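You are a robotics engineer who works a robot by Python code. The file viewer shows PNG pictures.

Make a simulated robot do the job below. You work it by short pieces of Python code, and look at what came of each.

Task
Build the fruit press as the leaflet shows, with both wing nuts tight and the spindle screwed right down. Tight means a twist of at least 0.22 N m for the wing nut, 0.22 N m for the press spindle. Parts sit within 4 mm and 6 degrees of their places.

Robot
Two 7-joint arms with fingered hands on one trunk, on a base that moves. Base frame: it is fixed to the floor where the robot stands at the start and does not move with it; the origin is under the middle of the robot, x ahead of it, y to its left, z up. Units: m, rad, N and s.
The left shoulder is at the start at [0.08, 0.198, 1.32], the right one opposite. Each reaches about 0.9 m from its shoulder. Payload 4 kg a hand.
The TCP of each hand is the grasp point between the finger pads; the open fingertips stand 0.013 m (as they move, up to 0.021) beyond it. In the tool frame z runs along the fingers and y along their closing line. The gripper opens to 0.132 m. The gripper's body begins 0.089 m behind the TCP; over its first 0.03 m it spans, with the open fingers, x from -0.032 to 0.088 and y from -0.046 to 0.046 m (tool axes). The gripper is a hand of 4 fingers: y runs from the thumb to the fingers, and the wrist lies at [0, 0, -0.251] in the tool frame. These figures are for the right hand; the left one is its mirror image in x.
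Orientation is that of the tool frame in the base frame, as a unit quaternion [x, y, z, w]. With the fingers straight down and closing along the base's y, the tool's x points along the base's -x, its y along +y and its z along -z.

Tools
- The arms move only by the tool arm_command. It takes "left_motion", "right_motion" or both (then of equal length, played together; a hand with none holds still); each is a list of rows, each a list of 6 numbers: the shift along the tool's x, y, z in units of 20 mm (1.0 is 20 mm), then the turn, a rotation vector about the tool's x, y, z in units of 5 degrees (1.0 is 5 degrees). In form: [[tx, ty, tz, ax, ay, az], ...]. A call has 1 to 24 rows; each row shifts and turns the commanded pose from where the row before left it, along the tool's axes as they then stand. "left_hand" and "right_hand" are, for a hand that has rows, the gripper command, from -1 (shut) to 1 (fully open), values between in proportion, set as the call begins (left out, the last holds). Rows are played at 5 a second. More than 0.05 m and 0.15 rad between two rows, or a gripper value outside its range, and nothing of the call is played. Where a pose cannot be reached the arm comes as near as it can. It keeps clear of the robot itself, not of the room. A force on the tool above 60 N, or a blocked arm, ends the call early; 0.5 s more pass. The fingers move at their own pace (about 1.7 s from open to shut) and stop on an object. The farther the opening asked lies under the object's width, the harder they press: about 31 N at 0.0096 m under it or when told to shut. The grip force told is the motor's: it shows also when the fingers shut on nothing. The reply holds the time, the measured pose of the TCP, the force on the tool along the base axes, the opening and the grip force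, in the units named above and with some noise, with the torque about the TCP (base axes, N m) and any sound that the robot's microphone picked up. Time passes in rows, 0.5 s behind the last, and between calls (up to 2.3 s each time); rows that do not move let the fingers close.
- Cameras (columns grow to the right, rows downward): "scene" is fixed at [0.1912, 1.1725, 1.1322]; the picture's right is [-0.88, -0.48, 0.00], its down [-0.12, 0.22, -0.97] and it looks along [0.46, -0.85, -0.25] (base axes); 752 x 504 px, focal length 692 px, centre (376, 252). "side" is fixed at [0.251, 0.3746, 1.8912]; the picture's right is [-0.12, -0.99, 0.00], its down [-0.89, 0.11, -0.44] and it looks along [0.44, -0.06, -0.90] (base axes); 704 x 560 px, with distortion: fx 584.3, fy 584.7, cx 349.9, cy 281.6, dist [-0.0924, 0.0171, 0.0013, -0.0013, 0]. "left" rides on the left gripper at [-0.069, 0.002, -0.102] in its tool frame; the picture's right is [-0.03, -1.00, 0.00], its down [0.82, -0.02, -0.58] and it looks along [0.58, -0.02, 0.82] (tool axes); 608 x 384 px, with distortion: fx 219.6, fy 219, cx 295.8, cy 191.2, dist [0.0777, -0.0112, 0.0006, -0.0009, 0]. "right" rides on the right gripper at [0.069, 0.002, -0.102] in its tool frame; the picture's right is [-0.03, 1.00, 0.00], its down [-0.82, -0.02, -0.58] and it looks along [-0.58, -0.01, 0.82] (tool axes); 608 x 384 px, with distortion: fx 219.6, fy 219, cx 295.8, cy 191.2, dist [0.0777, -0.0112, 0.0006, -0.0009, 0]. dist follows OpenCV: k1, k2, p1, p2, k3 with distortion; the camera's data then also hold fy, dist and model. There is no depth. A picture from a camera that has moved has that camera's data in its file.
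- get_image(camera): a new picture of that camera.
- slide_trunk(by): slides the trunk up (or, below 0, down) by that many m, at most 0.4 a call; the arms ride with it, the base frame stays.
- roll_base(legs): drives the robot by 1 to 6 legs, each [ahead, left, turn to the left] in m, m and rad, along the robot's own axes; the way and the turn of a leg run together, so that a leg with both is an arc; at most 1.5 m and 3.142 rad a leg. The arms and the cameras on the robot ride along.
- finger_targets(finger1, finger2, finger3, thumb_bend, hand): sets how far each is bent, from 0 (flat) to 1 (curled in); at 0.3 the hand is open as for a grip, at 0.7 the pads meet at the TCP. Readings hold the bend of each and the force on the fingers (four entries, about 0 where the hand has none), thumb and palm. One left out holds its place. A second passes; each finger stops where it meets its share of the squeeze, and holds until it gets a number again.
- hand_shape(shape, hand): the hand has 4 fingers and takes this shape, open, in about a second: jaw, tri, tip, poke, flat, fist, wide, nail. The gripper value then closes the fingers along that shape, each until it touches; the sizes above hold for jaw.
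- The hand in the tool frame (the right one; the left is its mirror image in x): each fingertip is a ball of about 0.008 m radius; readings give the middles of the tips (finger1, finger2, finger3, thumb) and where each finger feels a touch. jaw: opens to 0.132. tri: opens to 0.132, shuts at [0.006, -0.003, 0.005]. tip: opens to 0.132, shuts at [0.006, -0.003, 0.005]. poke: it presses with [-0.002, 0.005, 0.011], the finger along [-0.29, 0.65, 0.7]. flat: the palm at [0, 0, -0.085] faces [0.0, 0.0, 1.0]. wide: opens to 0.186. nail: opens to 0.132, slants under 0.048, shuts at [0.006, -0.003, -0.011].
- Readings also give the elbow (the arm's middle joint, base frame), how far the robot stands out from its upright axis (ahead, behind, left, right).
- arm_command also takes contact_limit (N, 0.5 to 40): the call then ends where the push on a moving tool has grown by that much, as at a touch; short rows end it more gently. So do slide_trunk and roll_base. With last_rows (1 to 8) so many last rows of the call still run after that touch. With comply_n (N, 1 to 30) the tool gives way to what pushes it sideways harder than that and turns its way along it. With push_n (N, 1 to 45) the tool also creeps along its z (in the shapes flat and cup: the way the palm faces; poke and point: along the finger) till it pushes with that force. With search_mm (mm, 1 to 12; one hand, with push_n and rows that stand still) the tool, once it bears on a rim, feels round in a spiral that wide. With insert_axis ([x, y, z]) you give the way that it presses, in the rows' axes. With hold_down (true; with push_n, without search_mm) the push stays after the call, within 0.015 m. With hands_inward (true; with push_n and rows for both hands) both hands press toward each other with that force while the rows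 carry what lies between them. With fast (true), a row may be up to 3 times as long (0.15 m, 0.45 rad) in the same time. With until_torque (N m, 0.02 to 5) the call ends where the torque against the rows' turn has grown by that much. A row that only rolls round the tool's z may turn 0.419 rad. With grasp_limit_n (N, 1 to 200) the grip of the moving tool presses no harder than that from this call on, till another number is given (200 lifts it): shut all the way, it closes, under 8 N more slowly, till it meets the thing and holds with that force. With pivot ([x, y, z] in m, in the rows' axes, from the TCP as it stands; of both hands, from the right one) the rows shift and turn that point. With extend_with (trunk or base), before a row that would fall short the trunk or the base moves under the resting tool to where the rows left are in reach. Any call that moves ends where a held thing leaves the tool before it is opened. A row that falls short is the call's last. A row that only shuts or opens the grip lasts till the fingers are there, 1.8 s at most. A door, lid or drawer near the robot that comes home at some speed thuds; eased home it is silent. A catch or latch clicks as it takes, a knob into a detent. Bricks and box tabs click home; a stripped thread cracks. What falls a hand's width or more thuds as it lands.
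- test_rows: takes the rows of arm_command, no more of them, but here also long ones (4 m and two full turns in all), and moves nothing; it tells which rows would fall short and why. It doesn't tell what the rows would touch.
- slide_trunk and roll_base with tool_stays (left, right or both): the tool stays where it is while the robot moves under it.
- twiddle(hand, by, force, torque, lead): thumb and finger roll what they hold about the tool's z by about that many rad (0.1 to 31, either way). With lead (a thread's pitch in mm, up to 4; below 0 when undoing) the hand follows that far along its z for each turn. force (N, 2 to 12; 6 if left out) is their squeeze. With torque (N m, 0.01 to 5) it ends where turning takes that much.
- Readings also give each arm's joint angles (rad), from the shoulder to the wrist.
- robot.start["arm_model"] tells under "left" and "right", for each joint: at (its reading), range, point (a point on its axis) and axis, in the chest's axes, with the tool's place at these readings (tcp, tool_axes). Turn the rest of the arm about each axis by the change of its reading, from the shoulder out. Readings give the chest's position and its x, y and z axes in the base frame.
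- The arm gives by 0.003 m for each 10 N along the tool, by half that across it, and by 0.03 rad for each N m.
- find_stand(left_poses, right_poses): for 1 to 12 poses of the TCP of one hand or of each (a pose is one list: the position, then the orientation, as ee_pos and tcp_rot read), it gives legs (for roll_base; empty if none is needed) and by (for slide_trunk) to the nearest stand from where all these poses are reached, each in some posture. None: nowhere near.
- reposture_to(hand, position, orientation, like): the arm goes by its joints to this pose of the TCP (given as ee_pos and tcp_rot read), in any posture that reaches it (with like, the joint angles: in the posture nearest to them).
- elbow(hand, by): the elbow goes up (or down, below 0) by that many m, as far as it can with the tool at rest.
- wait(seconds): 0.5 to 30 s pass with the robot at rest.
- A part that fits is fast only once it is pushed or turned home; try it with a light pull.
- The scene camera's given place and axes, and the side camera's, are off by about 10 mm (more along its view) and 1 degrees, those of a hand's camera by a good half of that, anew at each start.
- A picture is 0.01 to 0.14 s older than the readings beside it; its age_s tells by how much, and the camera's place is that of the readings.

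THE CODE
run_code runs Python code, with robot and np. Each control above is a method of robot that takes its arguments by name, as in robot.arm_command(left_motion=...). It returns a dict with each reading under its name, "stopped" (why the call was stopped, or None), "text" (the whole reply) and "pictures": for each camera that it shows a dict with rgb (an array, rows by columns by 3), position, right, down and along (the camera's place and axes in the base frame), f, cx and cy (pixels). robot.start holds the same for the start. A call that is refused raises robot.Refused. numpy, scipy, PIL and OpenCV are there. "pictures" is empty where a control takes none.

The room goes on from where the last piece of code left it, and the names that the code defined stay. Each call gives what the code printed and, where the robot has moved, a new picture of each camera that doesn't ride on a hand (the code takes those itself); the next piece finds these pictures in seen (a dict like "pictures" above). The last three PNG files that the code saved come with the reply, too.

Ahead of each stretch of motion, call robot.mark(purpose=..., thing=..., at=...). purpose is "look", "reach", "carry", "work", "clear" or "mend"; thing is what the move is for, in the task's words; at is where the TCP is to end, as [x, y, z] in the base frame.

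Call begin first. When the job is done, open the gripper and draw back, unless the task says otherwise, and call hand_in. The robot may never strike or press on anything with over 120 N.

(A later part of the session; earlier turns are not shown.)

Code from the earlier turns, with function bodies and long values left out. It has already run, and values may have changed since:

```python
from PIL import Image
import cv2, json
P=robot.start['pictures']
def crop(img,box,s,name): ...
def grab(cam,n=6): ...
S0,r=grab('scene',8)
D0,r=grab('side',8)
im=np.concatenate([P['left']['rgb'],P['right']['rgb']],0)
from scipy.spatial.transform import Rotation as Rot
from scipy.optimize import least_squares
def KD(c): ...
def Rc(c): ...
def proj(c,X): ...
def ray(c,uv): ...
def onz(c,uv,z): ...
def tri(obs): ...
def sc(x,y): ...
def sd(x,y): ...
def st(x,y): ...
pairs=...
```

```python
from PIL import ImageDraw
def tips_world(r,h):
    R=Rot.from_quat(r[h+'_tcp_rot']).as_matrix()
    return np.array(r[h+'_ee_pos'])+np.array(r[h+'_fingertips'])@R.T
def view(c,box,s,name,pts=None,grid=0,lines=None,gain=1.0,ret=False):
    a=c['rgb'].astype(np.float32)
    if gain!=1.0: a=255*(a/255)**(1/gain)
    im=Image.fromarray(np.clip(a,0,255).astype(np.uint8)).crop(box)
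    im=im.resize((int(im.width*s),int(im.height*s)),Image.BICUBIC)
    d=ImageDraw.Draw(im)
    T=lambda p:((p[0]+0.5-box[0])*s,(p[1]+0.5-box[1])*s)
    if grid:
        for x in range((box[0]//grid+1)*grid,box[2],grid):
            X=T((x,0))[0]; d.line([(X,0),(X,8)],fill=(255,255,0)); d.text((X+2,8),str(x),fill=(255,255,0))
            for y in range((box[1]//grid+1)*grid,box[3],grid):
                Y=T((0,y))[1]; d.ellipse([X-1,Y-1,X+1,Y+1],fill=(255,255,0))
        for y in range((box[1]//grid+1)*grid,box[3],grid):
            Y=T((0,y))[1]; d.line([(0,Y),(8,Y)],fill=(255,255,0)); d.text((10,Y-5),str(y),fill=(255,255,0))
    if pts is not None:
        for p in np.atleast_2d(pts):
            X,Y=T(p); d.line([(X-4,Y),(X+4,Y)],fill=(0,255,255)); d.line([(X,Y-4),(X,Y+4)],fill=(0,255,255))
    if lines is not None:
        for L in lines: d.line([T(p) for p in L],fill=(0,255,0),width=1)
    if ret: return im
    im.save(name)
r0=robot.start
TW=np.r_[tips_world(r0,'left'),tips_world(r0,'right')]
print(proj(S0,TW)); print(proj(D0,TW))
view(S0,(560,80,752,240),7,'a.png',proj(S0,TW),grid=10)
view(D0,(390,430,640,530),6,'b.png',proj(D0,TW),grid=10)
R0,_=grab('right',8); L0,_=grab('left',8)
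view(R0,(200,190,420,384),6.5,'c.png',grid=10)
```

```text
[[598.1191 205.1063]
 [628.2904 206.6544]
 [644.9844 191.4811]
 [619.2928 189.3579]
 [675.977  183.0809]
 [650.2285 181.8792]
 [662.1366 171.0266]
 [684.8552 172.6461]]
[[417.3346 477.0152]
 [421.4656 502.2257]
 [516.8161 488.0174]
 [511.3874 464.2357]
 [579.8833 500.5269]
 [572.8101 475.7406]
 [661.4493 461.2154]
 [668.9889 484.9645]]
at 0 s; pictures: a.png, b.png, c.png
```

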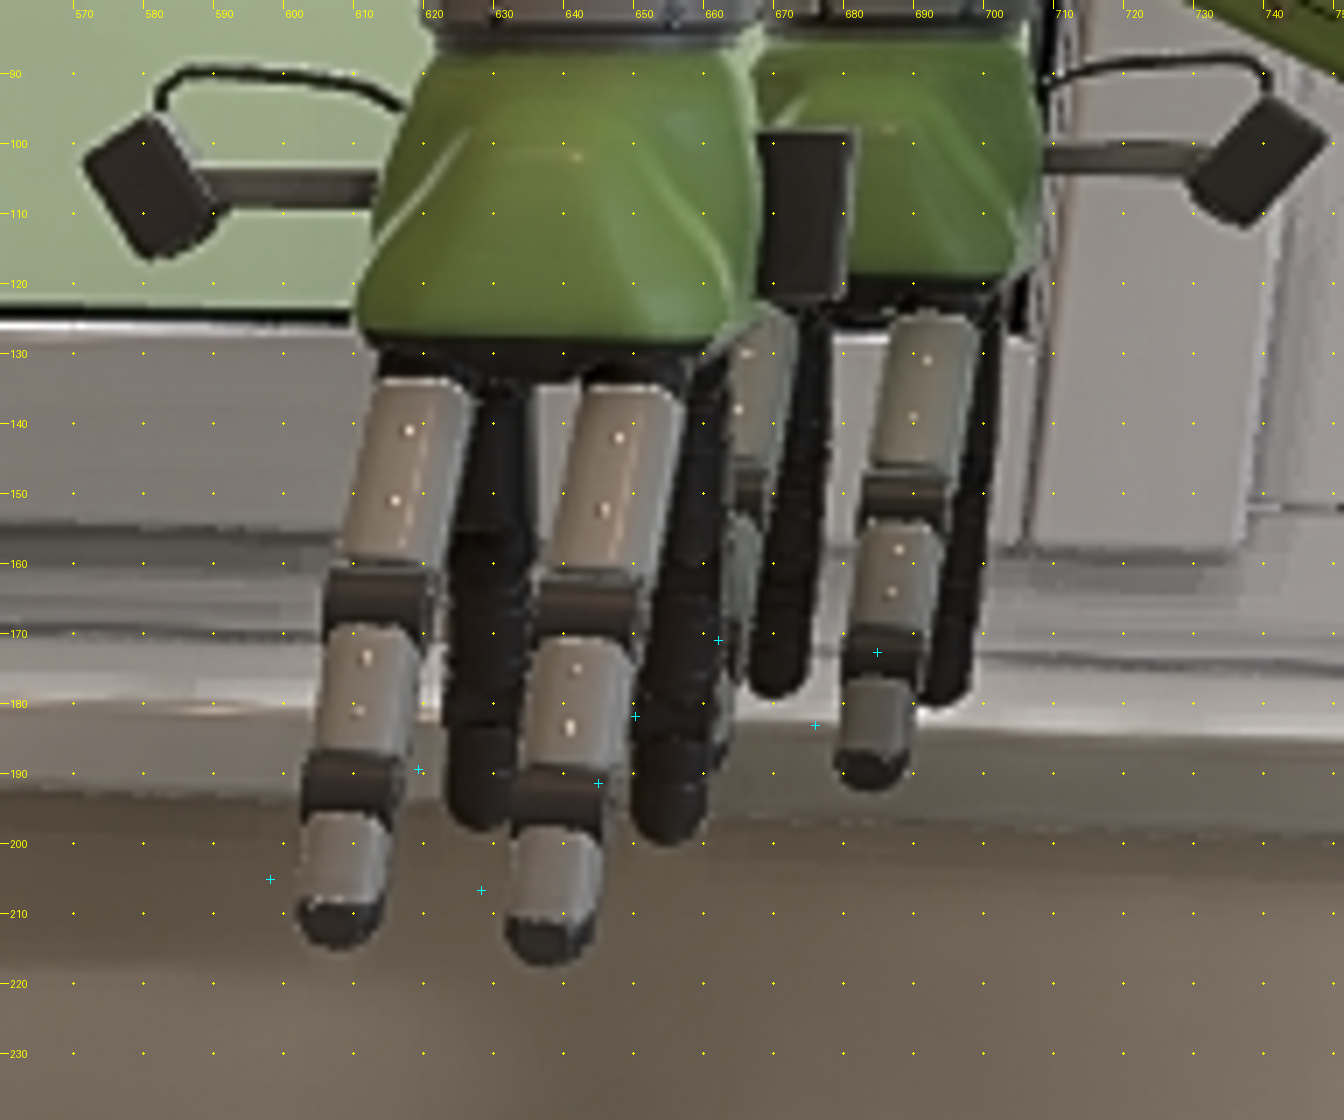

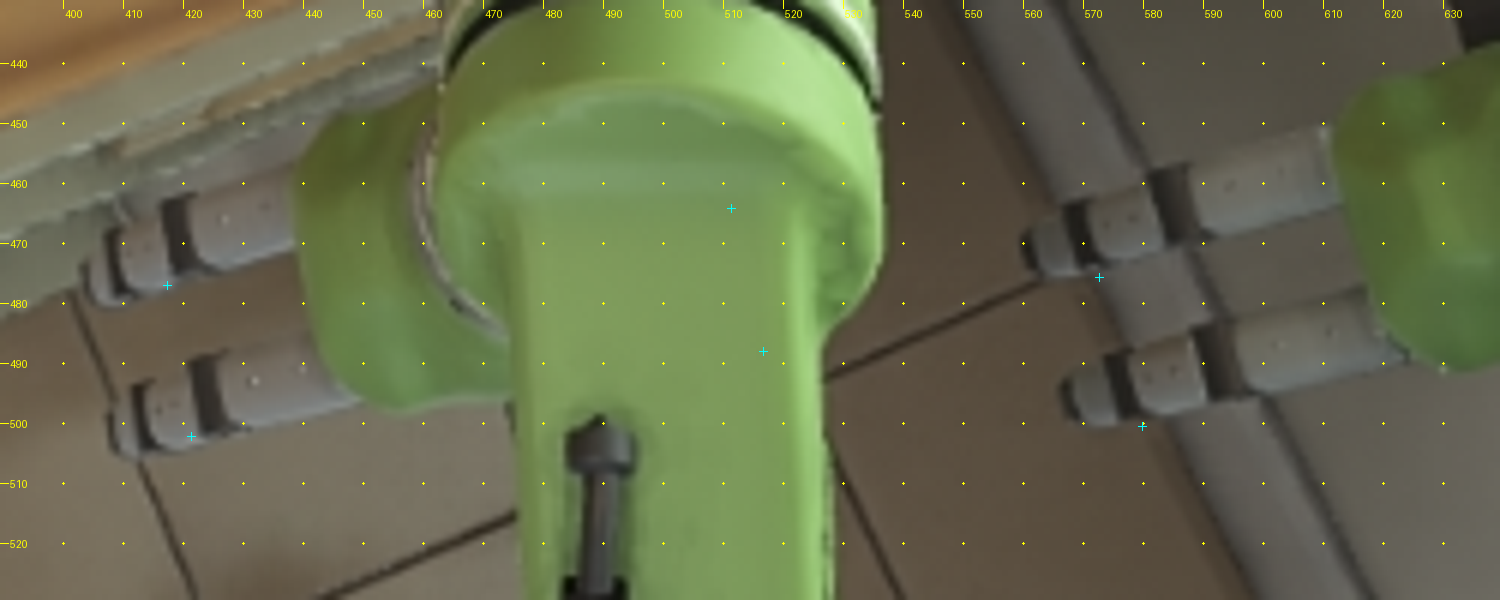

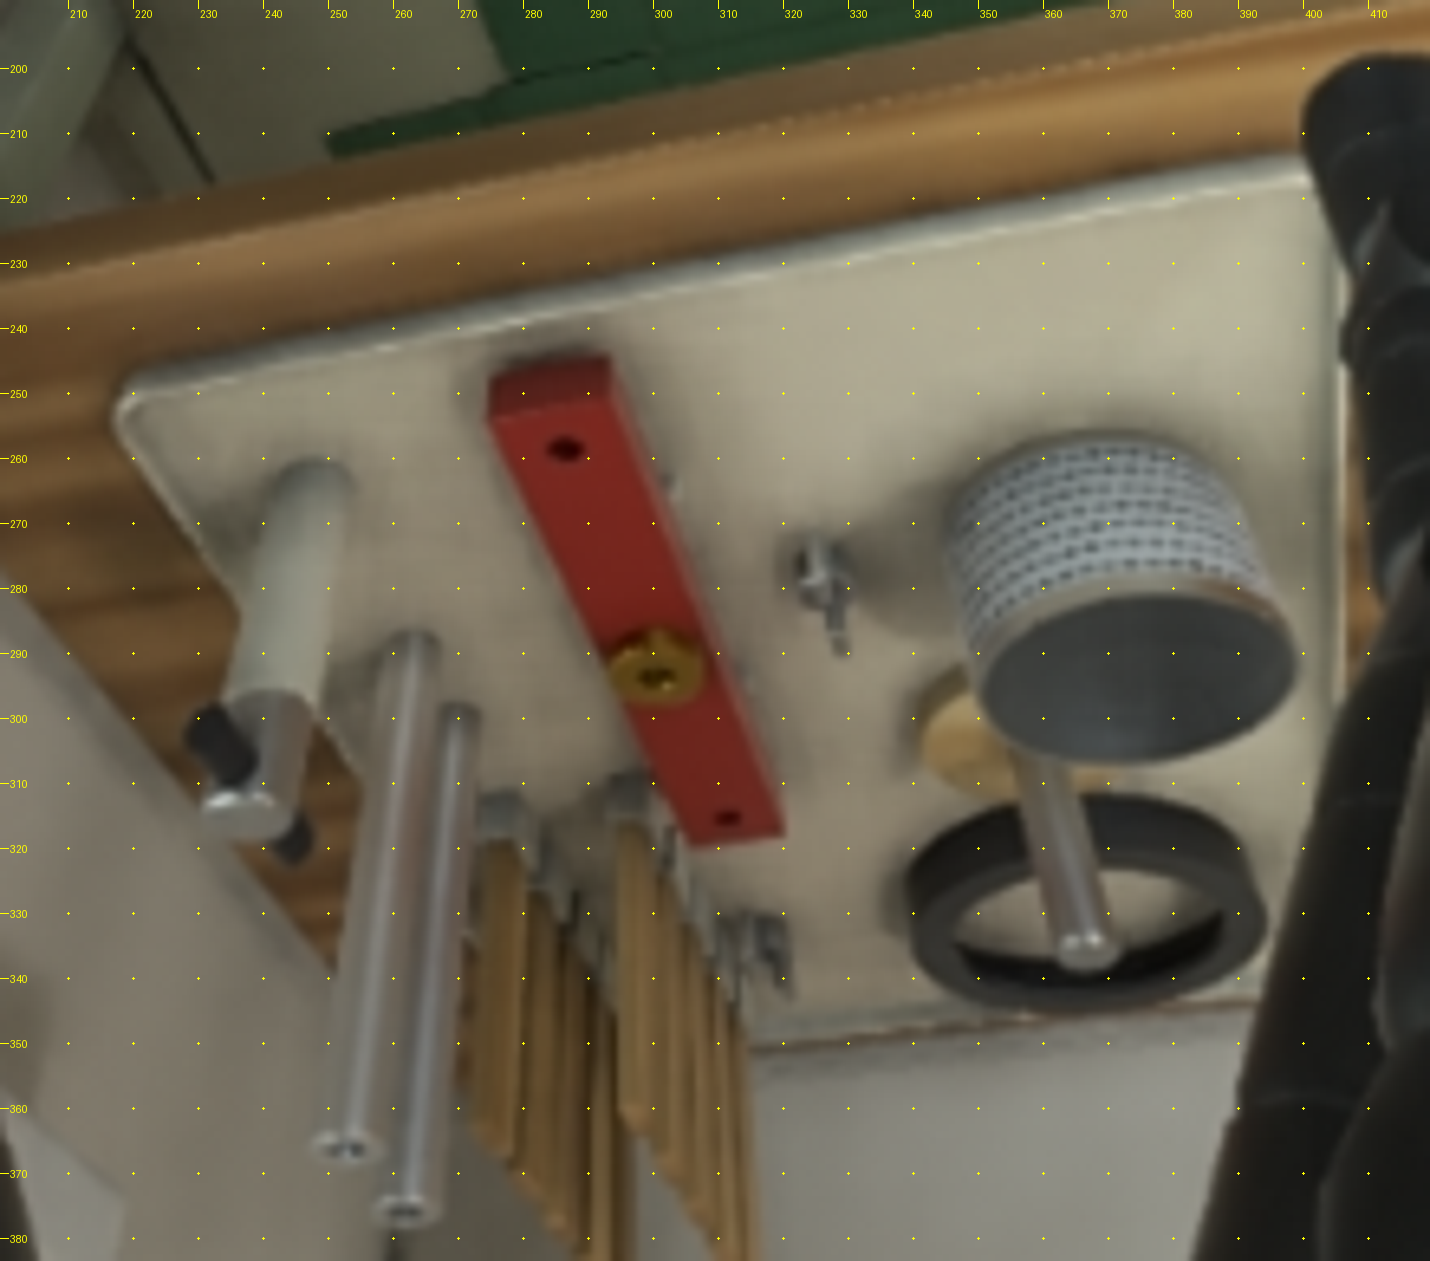

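```python
import copy
VIEWS={}   # name -> (camtype, cam dict, reading)
OBS=[]     # (view, point name, uv, sigma)
KNOWN={}   # point name -> xyz
def addview(name,typ,c,r=None): VIEWS[name]=(typ,c,r)
addview('S0','scene',S0);addview('D0','side',D0);addview('R0','right',R0,r0);addview('L0','left',L0,r0)
CAL={k:np.zeros(6) for k in ['scene','side','right','left']}
def corr(c,p,q=None):
    # p: rot (cam axes), shift (cam axes)
    R=Rc(c); c2=dict(c)
    c2['position']=c['position']+R@p[3:]
    R2=R@Rot.from_rotvec(p[:3]).as_matrix()
    if q is not None:
        c2['position']=c2['position']+q[3:]; R2=Rot.from_rotvec(q[:3]).as_matrix()@R2
    c2['right'],c2['down'],c2['along']=R2.T
    return c2
for k,(a,b) in pairs.items():
    s=1.5 if k in('basket','hoop','pan','spout','plate stem') else 0.7
    OBS+= [('S0',k,a,s),('D0',k,b,s)]
for k,uv,s in [('beamhole2',(286.4,258.4),.4),('beamhole1',(311.4,315.3),.4),('spindle',(236.5,314.7),.5),('sleeve2',(252.7,366.2),.4),('sleeve1',(261.8,375.7),.4),('plate stem',(366.5,335.5),.5),('basket',(374.5,293.8),1.5)]:
    OBS.append(('R0',k,uv,s))
for i in range(8): KNOWN['tip%d'%i]=TW[i]
for i,uv in {0:(608.2,208.8),1:(638,211),2:(655,194.8),3:(628.5,193),4:(684,187.2),6:(670,174.6),7:(693.5,176)}.items(): OBS.append(('S0','tip%d'%i,uv,1))
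for i,uv in {0:(408.5,475.5),1:(412.5,501),4:(571.2,496.3),5:(564.3,471.5)}.items(): OBS.append(('D0','tip%d'%i,uv,1))
CONS=[]  # functions of points dict -> residuals (already weighted)
CONS.append(lambda X:(X['rodL top'][:2]-X['rodL foot'][:2])/0.001)
def samez(names,s=0.0005):
    return lambda X:(np.array([X[n][2] for n in names])-np.mean([X[n][2] for n in names]))/s
CONS+=[samez(['rodL top','rodR top']),samez(['boardFL','boardBL','boardFR','rodL foot'],.001),samez(['beamhole1','beamhole2']),samez(['stave A1','stave A5','stave B1','stave B5'],.001),samez(['sleeve1','sleeve2'])]
PT={}
def BA(verbose=True):
    names=sorted({o[1] for o in OBS if o[1] not in KNOWN})
    hv=[v for v in VIEWS if VIEWS[v][0] in('left','right') and any(o[0]==v for o in OBS)]
    for n in names:
        if n not in PT: PT[n]=tri([(corr(VIEWS[o[0]][1],CAL[VIEWS[o[0]][0]]),o[2]) for o in OBS if o[1]==n])[0]
    ks=list(CAL)
    x0=np.r_[np.concatenate([CAL[k] for k in ks]),np.zeros(6*len(hv)),np.concatenate([PT[n] for n in names])]
    byv={v:[o for o in OBS if o[0]==v] for v in VIEWS}
    def unpack(x):
        C={k:x[6*i:6*i+6] for i,k in enumerate(ks)}
        Q={v:x[24+6*i:30+6*i] for i,v in enumerate(hv)}
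        X=dict(KNOWN); X.update({n:x[24+6*len(hv)+3*i:27+6*len(hv)+3*i] for i,n in enumerate(names)})
        return C,Q,X
    def f(x,rep=False):
        C,Q,X=unpack(x);res=[]
        for v,os_ in byv.items():
            if not os_: continue
            c=corr(VIEWS[v][1],C[VIEWS[v][0]],Q.get(v))
            e=proj(c,[X[o[1]] for o in os_])-np.array([o[2] for o in os_])
            if rep: print(v,'rms',np.sqrt((e**2).mean()).round(2),[(o[1],ee.round(1).tolist()) for o,ee in zip(os_,e) if np.abs(ee).max()>2*o[3]])
            res.append((e/np.array([o[3] for o in os_])[:,None]).ravel())
        for k in ks:
            g=1 if k in('scene','side') else 0.6
            res.append(C[k]/(g*np.array([.012,.012,.012,.007,.007,.012])))
        for v in hv: res.append(Q[v]/np.array([.0015,.0015,.0015,.0005,.0005,.0005]))
        for c in CONS: res.append(np.atleast_1d(c(X)))
        return np.concatenate(res)
    s=least_squares(f,x0,loss='soft_l1',f_scale=2,x_scale=0.01)
    C,Q,X=unpack(s.x);CAL.update(C);PT.update({n:X[n] for n in names})
    if verbose:
        f(s.x,True)
        for k in ks: print(k,np.degrees(C[k][:3]).round(2),(C[k][3:]*1000).round(1))
    return s
s=BA()
for n in PT: print(n,PT[n])
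def cam(v): return corr(VIEWS[v][1],CAL[VIEWS[v][0]])
view(D0,(0,0,704,560),2,'a.png',grid=20)
view(S0,(0,0,752,504),2,'b.png',grid=20)
view(L0,(150,0,608,260),3,'c.png',grid=20)
```

```text
S0 rms 0.29 []
D0 rms 0.21 []
R0 rms 0.07 []
scene [ 0.18 -0.39  0.01] [-6.9 -2.2 -3.6]
side [0.08 0.67 0.8 ] [7.6 2.9 2.6]
right [ 0.12 -0.1   0.16] [-1.6 -1.   1.7]
left [-0.  0.  0.] [ 0.  0. -0.]
basket [0.683  0.0929 0.8209]
beamhole1 [ 0.8345 -0.032   0.7883]
beamhole2 [ 0.61   -0.0849  0.7883]
boardBL [0.6714 0.5346 0.7796]
boardFL [0.4782 0.4915 0.7795]
boardFR [0.5375 0.2213 0.7801]
hoop [0.9441 0.1258 0.7855]
pan [0.6033 0.3782 0.8028]
plate stem [0.806  0.0876 0.8444]
rodL foot [0.5801 0.4904 0.7798]
rodL top [0.5803 0.4904 0.9716]
rodR top [0.6293 0.2657 0.9718]
sleeve1 [ 0.8057 -0.139   0.9122]
sleeve2 [ 0.7568 -0.1508  0.9123]
spindle [ 0.6592 -0.1749  0.8692]
spout [0.4889 0.3527 0.7848]
stave A1 [ 1.0441 -0.0292  0.8714]
stave A5 [ 0.8686 -0.0715  0.8713]
stave B1 [ 1.0574 -0.0834  0.871 ]
stave B5 [ 0.8815 -0.1262  0.8712]
at 0 s; pictures: a.png, b.png, c.png
```

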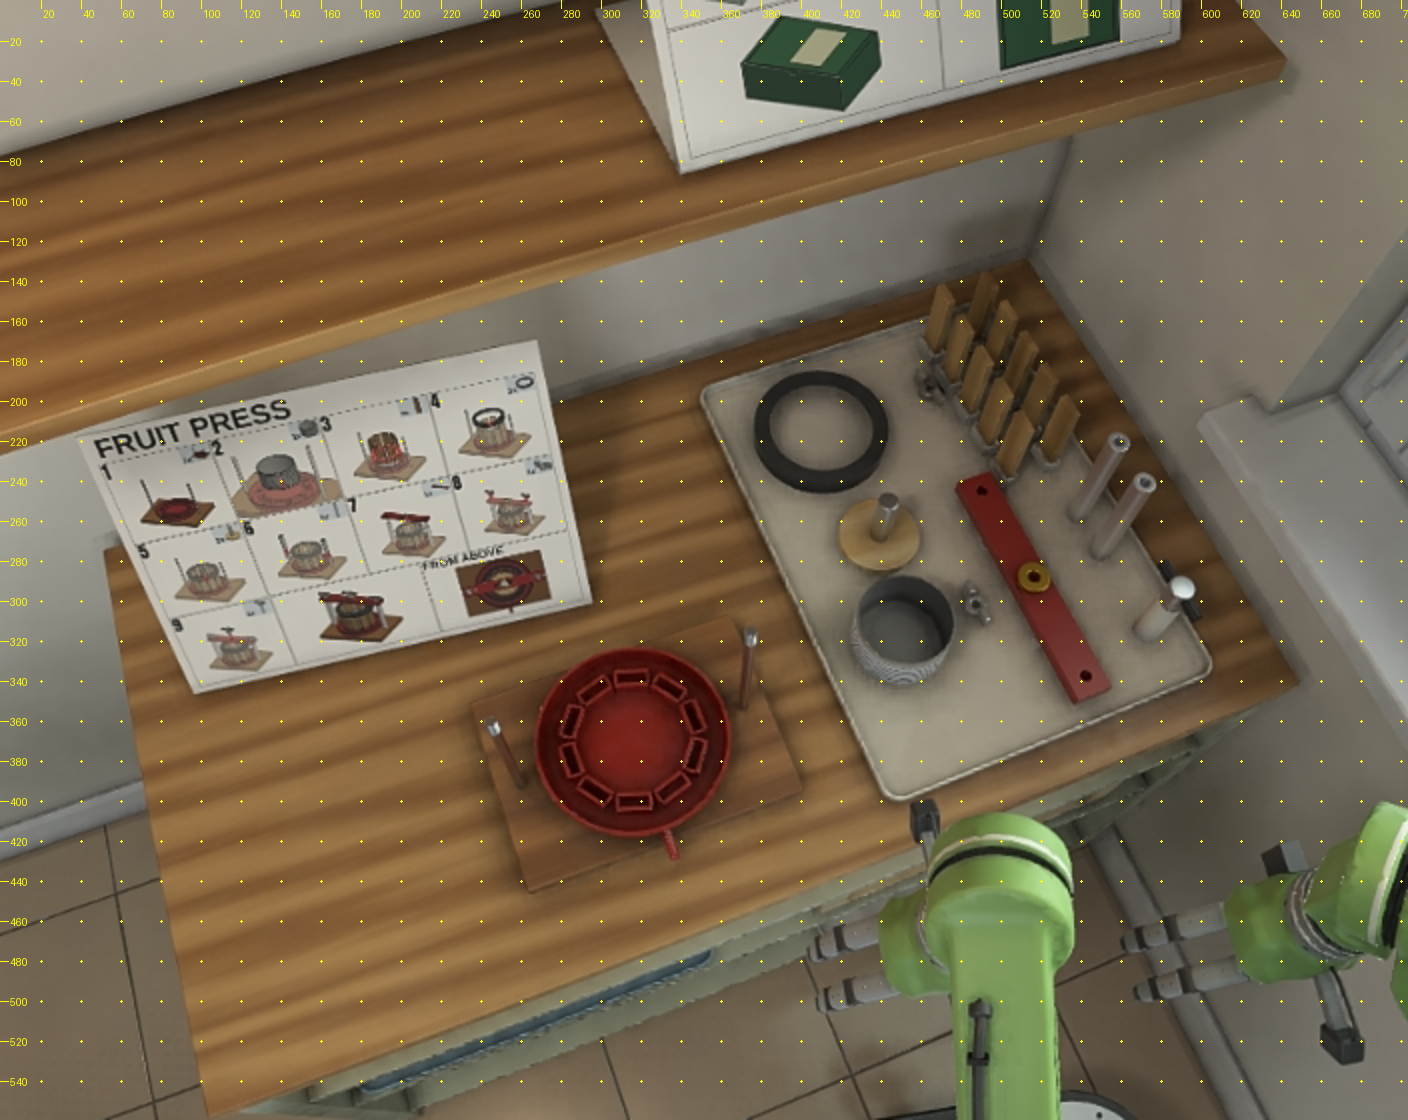

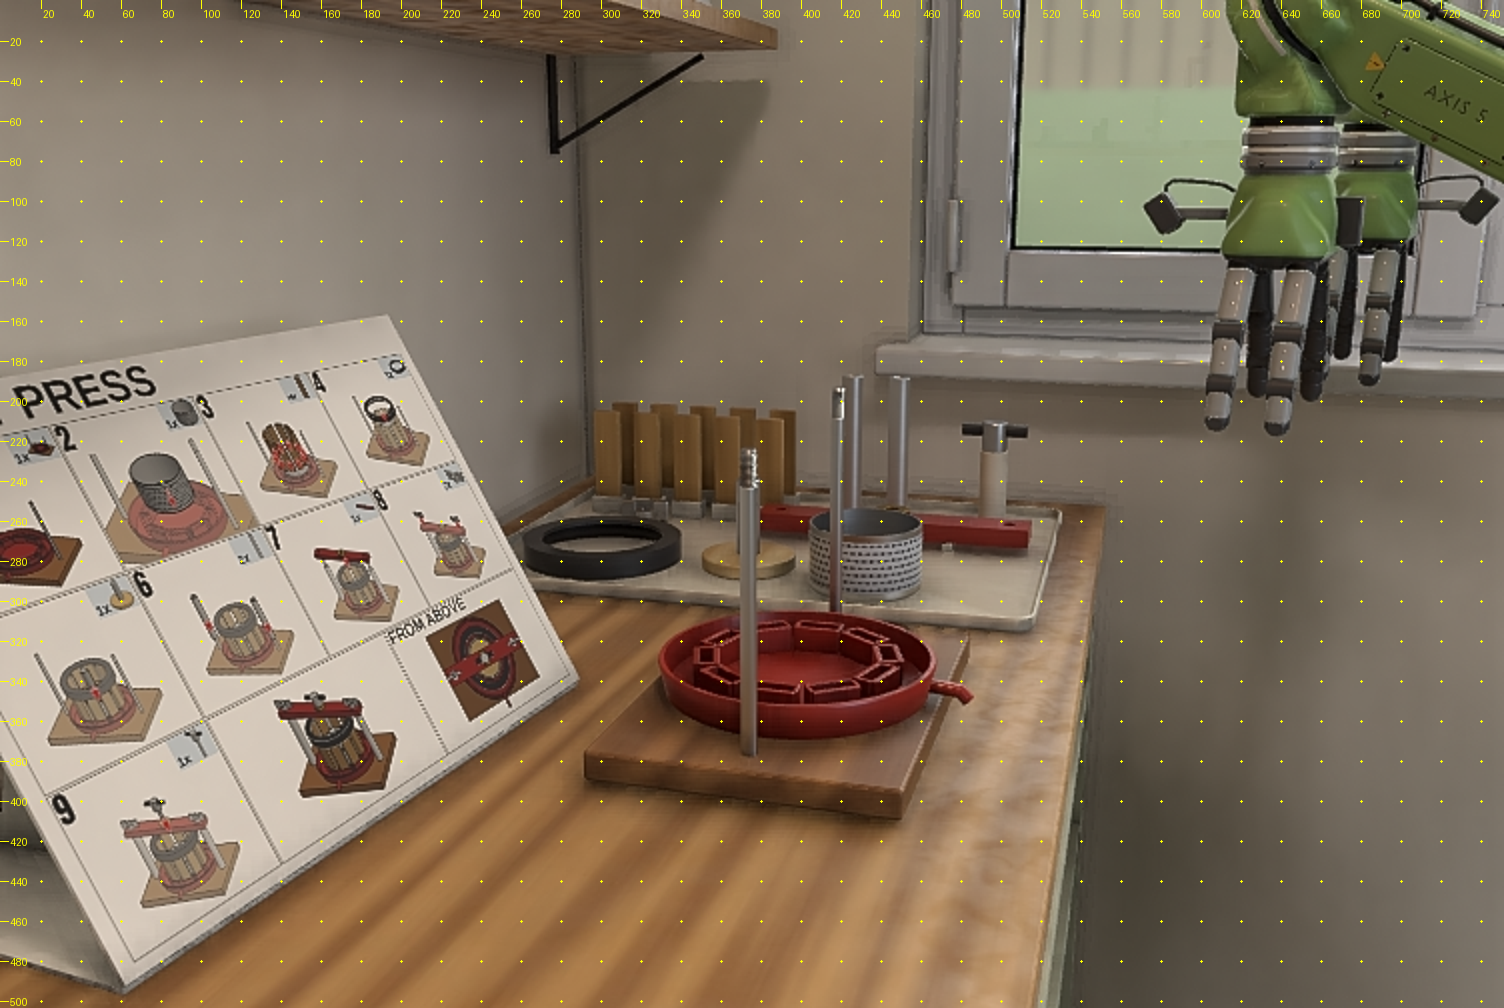

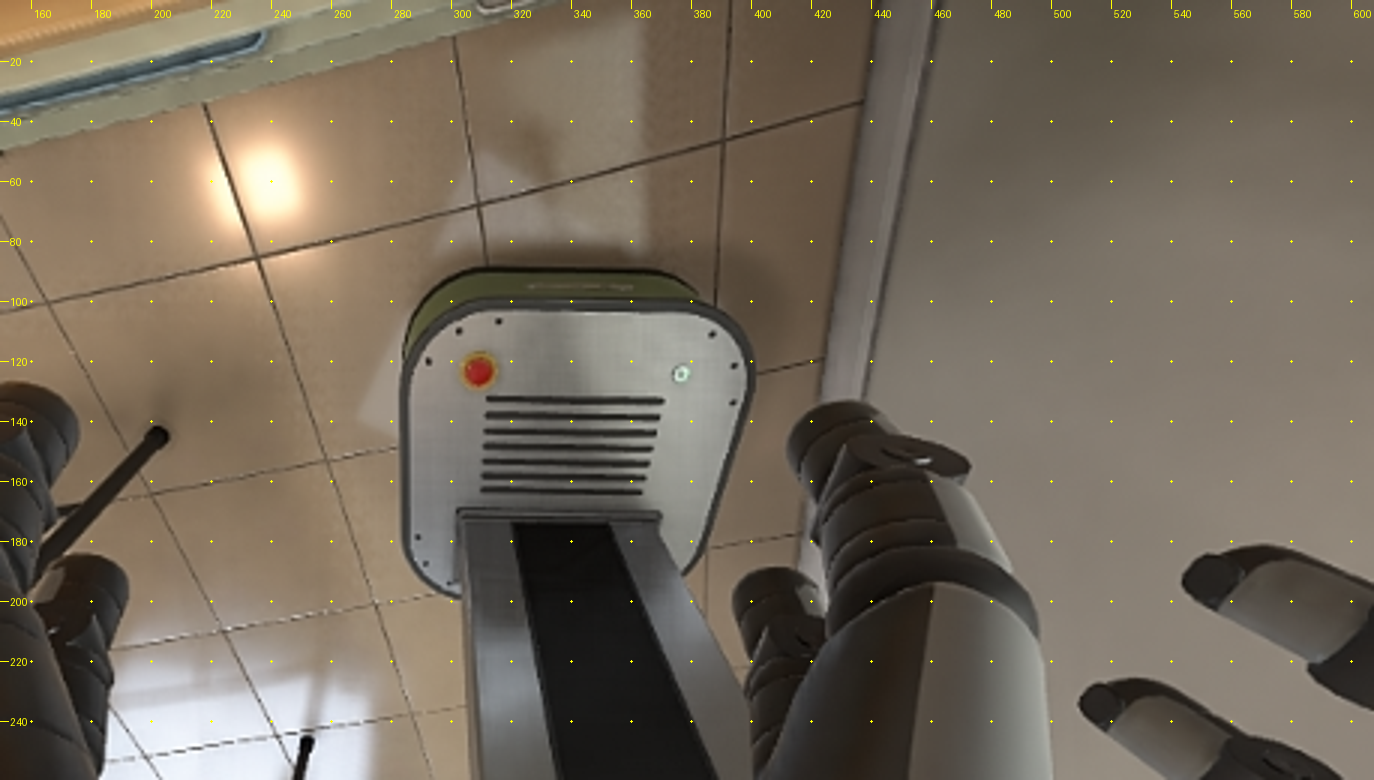

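```python
S,D,Rr,Ll=cam('S0'),cam('D0'),cam('R0'),cam('L0')
h=lambda x,y:(x/2-.5,y/2-.5)
for k,(a,b) in {'table FR':(h(1104,507),h(1298,683)),'table BR':(h(588,478),h(1027,260)),'shelf FR top':(h(777,28),h(1286,57)),'sill corner':(h(877,347),h(1200,423)),
  'leaf TR':(h(388,315),h(537,340)),'leaf BR':(h(578,680),h(592,601)),'leaf BL':(h(124,986),h(195,691))}.items():
    print(k,*tri([(S,a),(D,b)]))
zt=0.76
FL=onz(D,h(208,1115),zt);FR=onz(D,h(1298,683),zt);BL=onz(D,h(105,550),zt);BR=onz(D,h(1027,260),zt)
print(FL,FR,BL,BR)
d=FL-FR; TH=np.arctan2(-d[0],d[1]); print(np.degrees(TH))
U=np.array([np.cos(TH),np.sin(TH),0]);V=np.array([-np.sin(TH),np.cos(TH),0])
uv=lambda X:np.array([X@U,X@V,X[2]])
for n,X in dict(FL=FL,FR=FR,BL=BL,BR=BR).items(): print(n,uv(X))
for n in PT: print(n,uv(PT[n]))
for z in (0.15,0.2,0.25,0.3):
    print(z,onz(Ll,[(340,99),(282.5,150),(397,140),(340,172)],z).round(3).tolist())
print(onz(Ll,[(340,88.5)],0.03),onz(Rr,[(312,27)],0.03))
print('shelves',[uv(onz(Rr,(300,v),z)).round(3) for v,z in ((105,0.1),(105,.15),(150,0.45),(150,.4))])
view(R0,(150,0,608,260),3,'c.png',grid=20)
```

```text
table FR [ 0.5792 -0.3238  0.7561] [array([0.3, 0.1]), array([-0.2, -0.3])]
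table BR [ 1.1842 -0.1903  0.7483] [array([1.5, 0.7]), array([-0.9, -1.3])]
shelf FR top [ 0.9333 -0.206   1.271 ] [array([-0.4, -0.2]), array([0.3, 0.5])]
sill corner [ 0.809  -0.2178  0.9321] [array([1.7, 0.6]), array([-1. , -1.7])]
leaf TR [0.9215 0.4189 1.0243] [array([0., 0.]), array([-0., -0.])]
leaf BR [0.7741 0.403  0.7627] [array([-0.6, -0.2]), array([0.2, 0.4])]
leaf BL [0.7298 0.8214 0.7622] [array([-0.9, -0.4]), array([0.3, 0.3])]
[0.3199 0.798  0.76  ] [ 0.5773 -0.3214  0.76  ] [0.9132 0.933  0.76  ] [ 1.1701 -0.1855  0.76  ]
12.948604920578125
FL [0.4906 0.706  0.76  ]
FR [ 0.4906 -0.4426  0.76  ]
BL [1.099  0.7047 0.76  ]
BR [ 1.0988 -0.443   0.76  ]
basket [ 0.6865 -0.0625  0.8209]
beamhole1 [ 0.8061 -0.2182  0.7883]
beamhole2 [ 0.5755 -0.2194  0.7883]
boardBL [0.7741 0.3705 0.7796]
boardFL [0.5762 0.3718 0.7795]
boardFR [0.5735 0.0952 0.7801]
hoop [ 0.9483 -0.089   0.7855]
pan [0.6727 0.2334 0.8028]
plate stem [ 0.8051 -0.0952  0.8444]
rodL foot [0.6752 0.348  0.7798]
rodL top [0.6754 0.3479 0.9716]
rodR top [0.6729 0.1179 0.9718]
sleeve1 [ 0.7541 -0.3161  0.9122]
sleeve2 [ 0.7038 -0.3166  0.9123]
spindle [ 0.6032 -0.3182  0.8692]
spout [0.5555 0.2341 0.7848]
stave A1 [ 1.011  -0.2624  0.8714]
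stave A5 [ 0.8305 -0.2643  0.8713]
stave B1 [ 1.0118 -0.3182  0.871 ]
stave B5 [ 0.8308 -0.3205  0.8712]
0.15 [[0.206, 0.005, 0.15], [-0.015, 0.234, 0.15], [0.042, -0.267, 0.15], [-0.124, -0.044, 0.15]]
0.2 [[0.217, 0.015, 0.2], [0.008, 0.231, 0.2], [0.062, -0.243, 0.2], [-0.095, -0.032, 0.2]]
0.25 [[0.228, 0.025, 0.25], [0.031, 0.229, 0.25], [0.082, -0.219, 0.25], [-0.066, -0.019, 0.25]]
0.3 [[0.239, 0.034, 0.3], [0.053, 0.226, 0.3], [0.102, -0.194, 0.3], [-0.037, -0.007, 0.3]]
[ 0.2219 -0.0117  0.03  ] [0.2312 0.0058 0.03  ]
shelves [array([ 0.462, -0.151,  0.1  ]), array([ 0.45 , -0.149,  0.15 ]), array([ 0.503, -0.167,  0.45 ]), array([ 0.526, -0.172,  0.4  ])]
at 0 s; pictures: c.png
```

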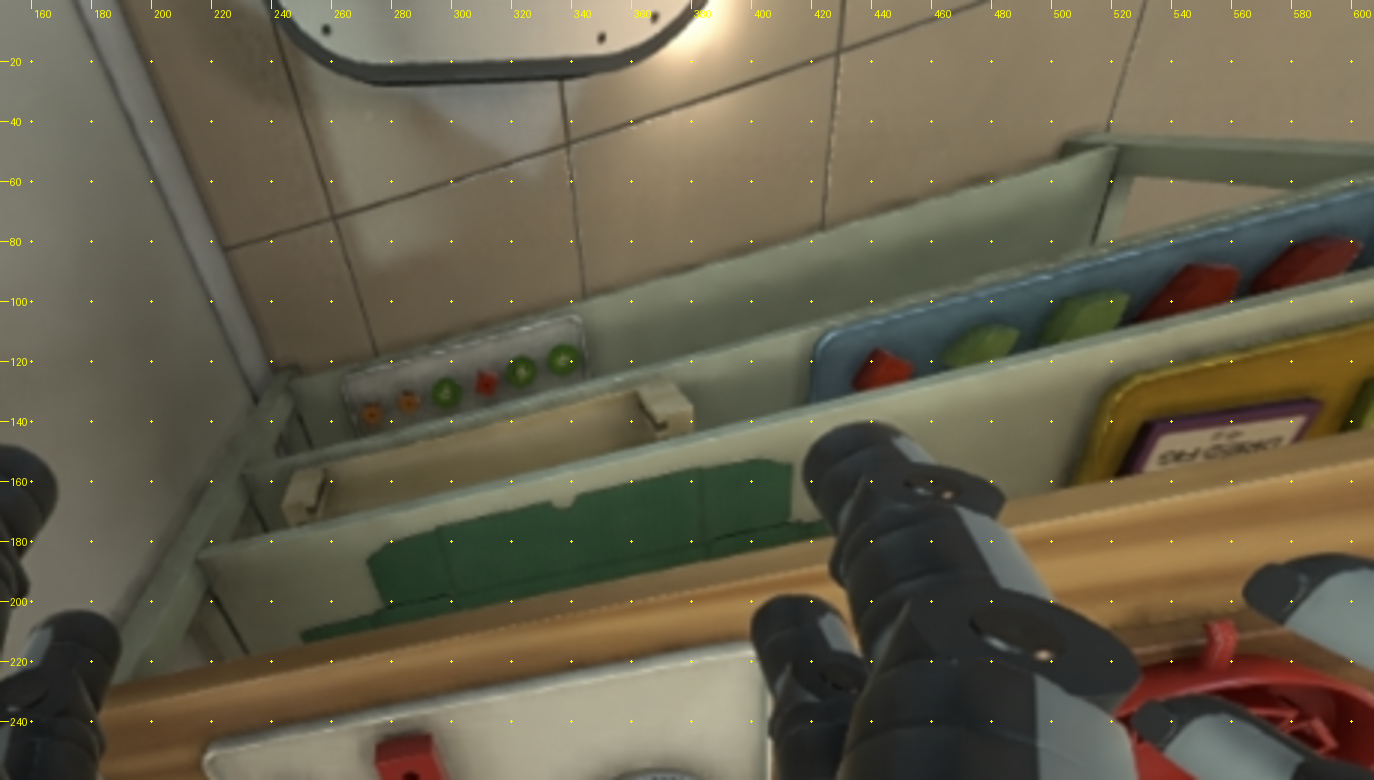

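```python
print('base screws',tri([(Ll,(315.5,106.5)),(Rr,(350,12))]),tri([(Ll,(386.7,111)),(Rr,(258,9.5))]))
zb=tri([(Ll,(315.5,106.5)),(Rr,(350,12))])[0][2]
print(onz(Ll,[(340,99),(312,99),(290,110),(283,130),(283,185),(290,195),(302,199),(400,120),(385,185)],zb).round(3))
def onu(c,p,u):
    v=ray(c,p);t=(u-c['position']@U)/(v@U);return c['position']+t*v
def onv(c,p,vv):
    v=ray(c,p);t=(vv-c['position']@V)/(v@V);return c['position']+t*v
b=onu(S,(277,75),1.095);print('bracket',uv(b),uv(onv(S,(351,28),b@V)),'shelf under',uv(onv(S,(388,24),-0.41)))
W=lambda u,v,z:u*U+v*V+np.array([0,0,z])
def ori(yaw,tilt=0):
    # yaw (deg, table frame): direction in which the right hand's camera looks (= -tool x); tilt>0 swings the fingers toward that direction
    R0_=np.array([[-1,0,0],[0,1,0],[0,0,-1.]])
    return Rot.from_euler('z',TH+np.radians(yaw)).as_matrix()@Rot.from_euler('y',-np.radians(tilt)).as_matrix()@R0_
def pose(p,R): return list(map(float,p))+list(map(float,Rot.from_matrix(R).as_quat()))
print(ori(0,30))
for tl in (0,15,30):
    ps=[pose(W(1.012,-0.318,0.86),ori(0,tl)),pose(W(0.603,-0.318,0.86),ori(0)),pose(W(0.675,0.348,0.97),ori(45)),pose(W(0.675,0.348,1.12),ori(45)),pose(W(0.97,-0.22,0.775),ori(0))]
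    try:
        r=robot.find_stand(right_poses=ps);print(tl,r['text'])
    except Exception as e: print(e)
```

```text
base screws (array([0.2012, 0.1049, 0.2348]), [array([ 0.7, -0.9]), array([ 1. , -1.5])]) (array([ 0.1877, -0.1605,  0.2277]), [array([ 1., -1.]), array([ 0.7, -1.6])])
[[ 0.225  0.022  0.235]
 [ 0.223  0.122  0.235]
 [ 0.183  0.2    0.235]
 [ 0.108  0.227  0.235]
 [-0.151  0.229  0.235]
 [-0.207  0.196  0.235]
 [-0.229  0.138  0.235]
 [ 0.154 -0.213  0.235]
 [-0.139 -0.236  0.235]]
bracket [ 1.095  -0.3397  1.1429] [ 0.9237 -0.3397  1.2376] shelf under [ 0.8626 -0.41    1.2491]
[[-0.844  -0.2241  0.4873]
 [-0.1941  0.9746  0.112 ]
 [-0.5     0.     -0.866 ]]
0 legs: None
by: None
15 legs: None
by: None
30 legs: None
by: None
at 0 s; pictures: scene, side
```

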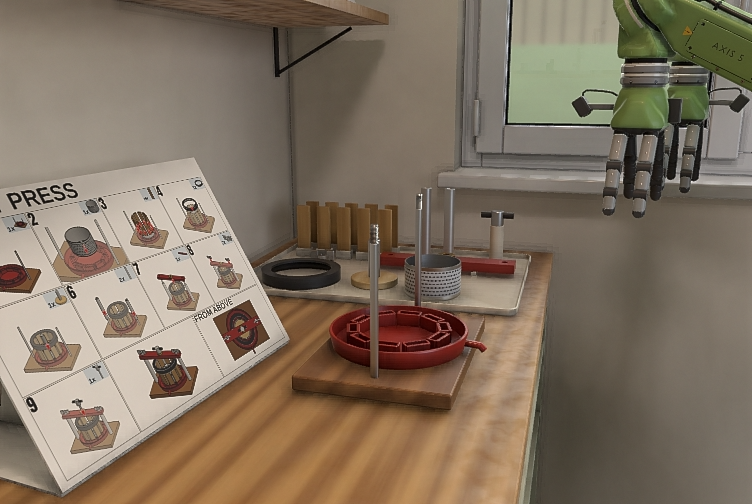

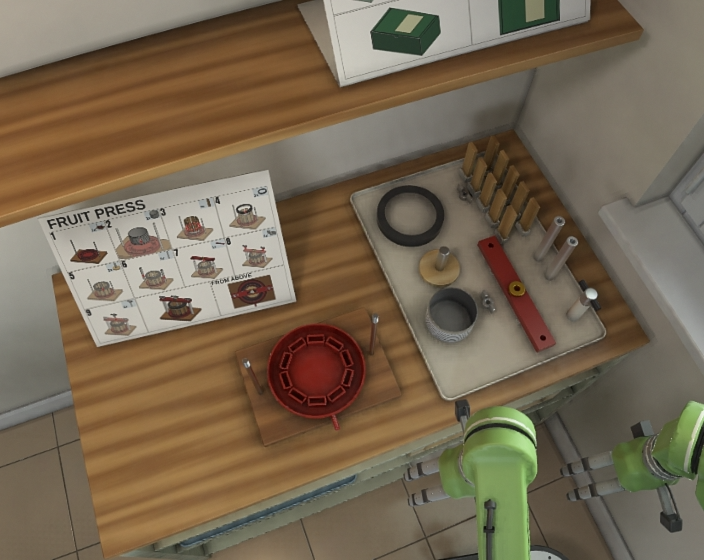

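```python
def stand_after(legs,st=(0,0,0)):
    x,y,a=st
    for ah,le,tu in legs:
        n=200
        for i in range(n):
            aa=a+tu*(i+.5)/n
            x+=(ah*np.cos(aa)-le*np.sin(aa))/n;y+=(ah*np.sin(aa)+le*np.cos(aa))/n
        a+=tu
    return x,y,a
def ask(name,**k):
    try:
        r=robot.find_stand(**k)
        if r['legs'] is None: print(name,None);return
        x,y,a=stand_after(r['legs']);print(name,r['legs'],r['by'],'-> uv',uv(np.array([x,y,0]))[:2],'head',np.degrees(a-TH).round(1))
    except Exception as e: print(name,e)
for tl in (0,15,30,45):
    ask('B1 %d'%tl,right_poses=[pose(W(1.012,-0.318,0.86),ori(0,tl))])
    ask('B1 L %d'%tl,left_poses=[pose(W(1.012,-0.318,0.86),ori(0,tl))])
    ask('B1+press %d'%tl,right_poses=[pose(W(1.012,-0.318,0.86),ori(0,tl)),pose(W(0.675,0.29,0.88),ori(0,0))])
ask('nut',right_poses=[pose(W(0.97,-0.22,0.775),ori(0))])
ask('far',right_poses=[pose(W(1.0,0.2,0.85),ori(0))])
ask('far',right_poses=[pose(W(0.95,0.2,0.85),ori(0))])
```

```text
B1 0 None
B1 L 0 None
B1+press 0 None
B1 15 [[0.225, -0.075, 0.0], [0.0, 0.0, 1.047]] -0.2 -> uv [ 0.2025 -0.1235] head 47.0
B1 L 15 [[0.225, -0.075, 0.0], [0.0, 0.0, -1.047]] -0.2 -> uv [ 0.2025 -0.1235] head -72.9
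B1+press 15 [[0.225, -0.075, 0.0], [0.0, 0.0, 1.047]] -0.2 -> uv [ 0.2025 -0.1235] head 47.0
B1 30 [[0.225, -0.075, 0.0], [0.0, 0.0, 1.047]] -0.1 -> uv [ 0.2025 -0.1235] head 47.0
B1 L 30 [[0.225, -0.075, 0.0], [0.0, 0.0, -1.047]] -0.2 -> uv [ 0.2025 -0.1235] head -72.9
B1+press 30 [[0.225, -0.075, 0.0], [0.0, 0.0, 1.571]] -0.2 -> uv [ 0.2025 -0.1235] head 77.1
B1 45 [[0.225, -0.075, 0.0], [0.0, 0.0, 0.524]] -0.2 -> uv [ 0.2025 -0.1235] head 17.1
B1 L 45 [[0.225, -0.075, 0.0], [0.0, 0.0, -0.524]] -0.3 -> uv [ 0.2025 -0.1235] head -43.0
B1+press 45 [[0.15, 0.0, 0.0], [0.0, 0.0, 1.047]] -0.2 -> uv [ 0.1462 -0.0336] head 47.0
nut [[0.225, -0.075, 0.0], [0.0, 0.0, 1.047]] -0.3 -> uv [ 0.2025 -0.1235] head 47.0
far None
far [[0.15, 0.225, 0.0], [0.0, 0.0, 1.047]] -0.2 -> uv [0.1966 0.1857] head 47.0
at 0 s; pictures: scene, side
```

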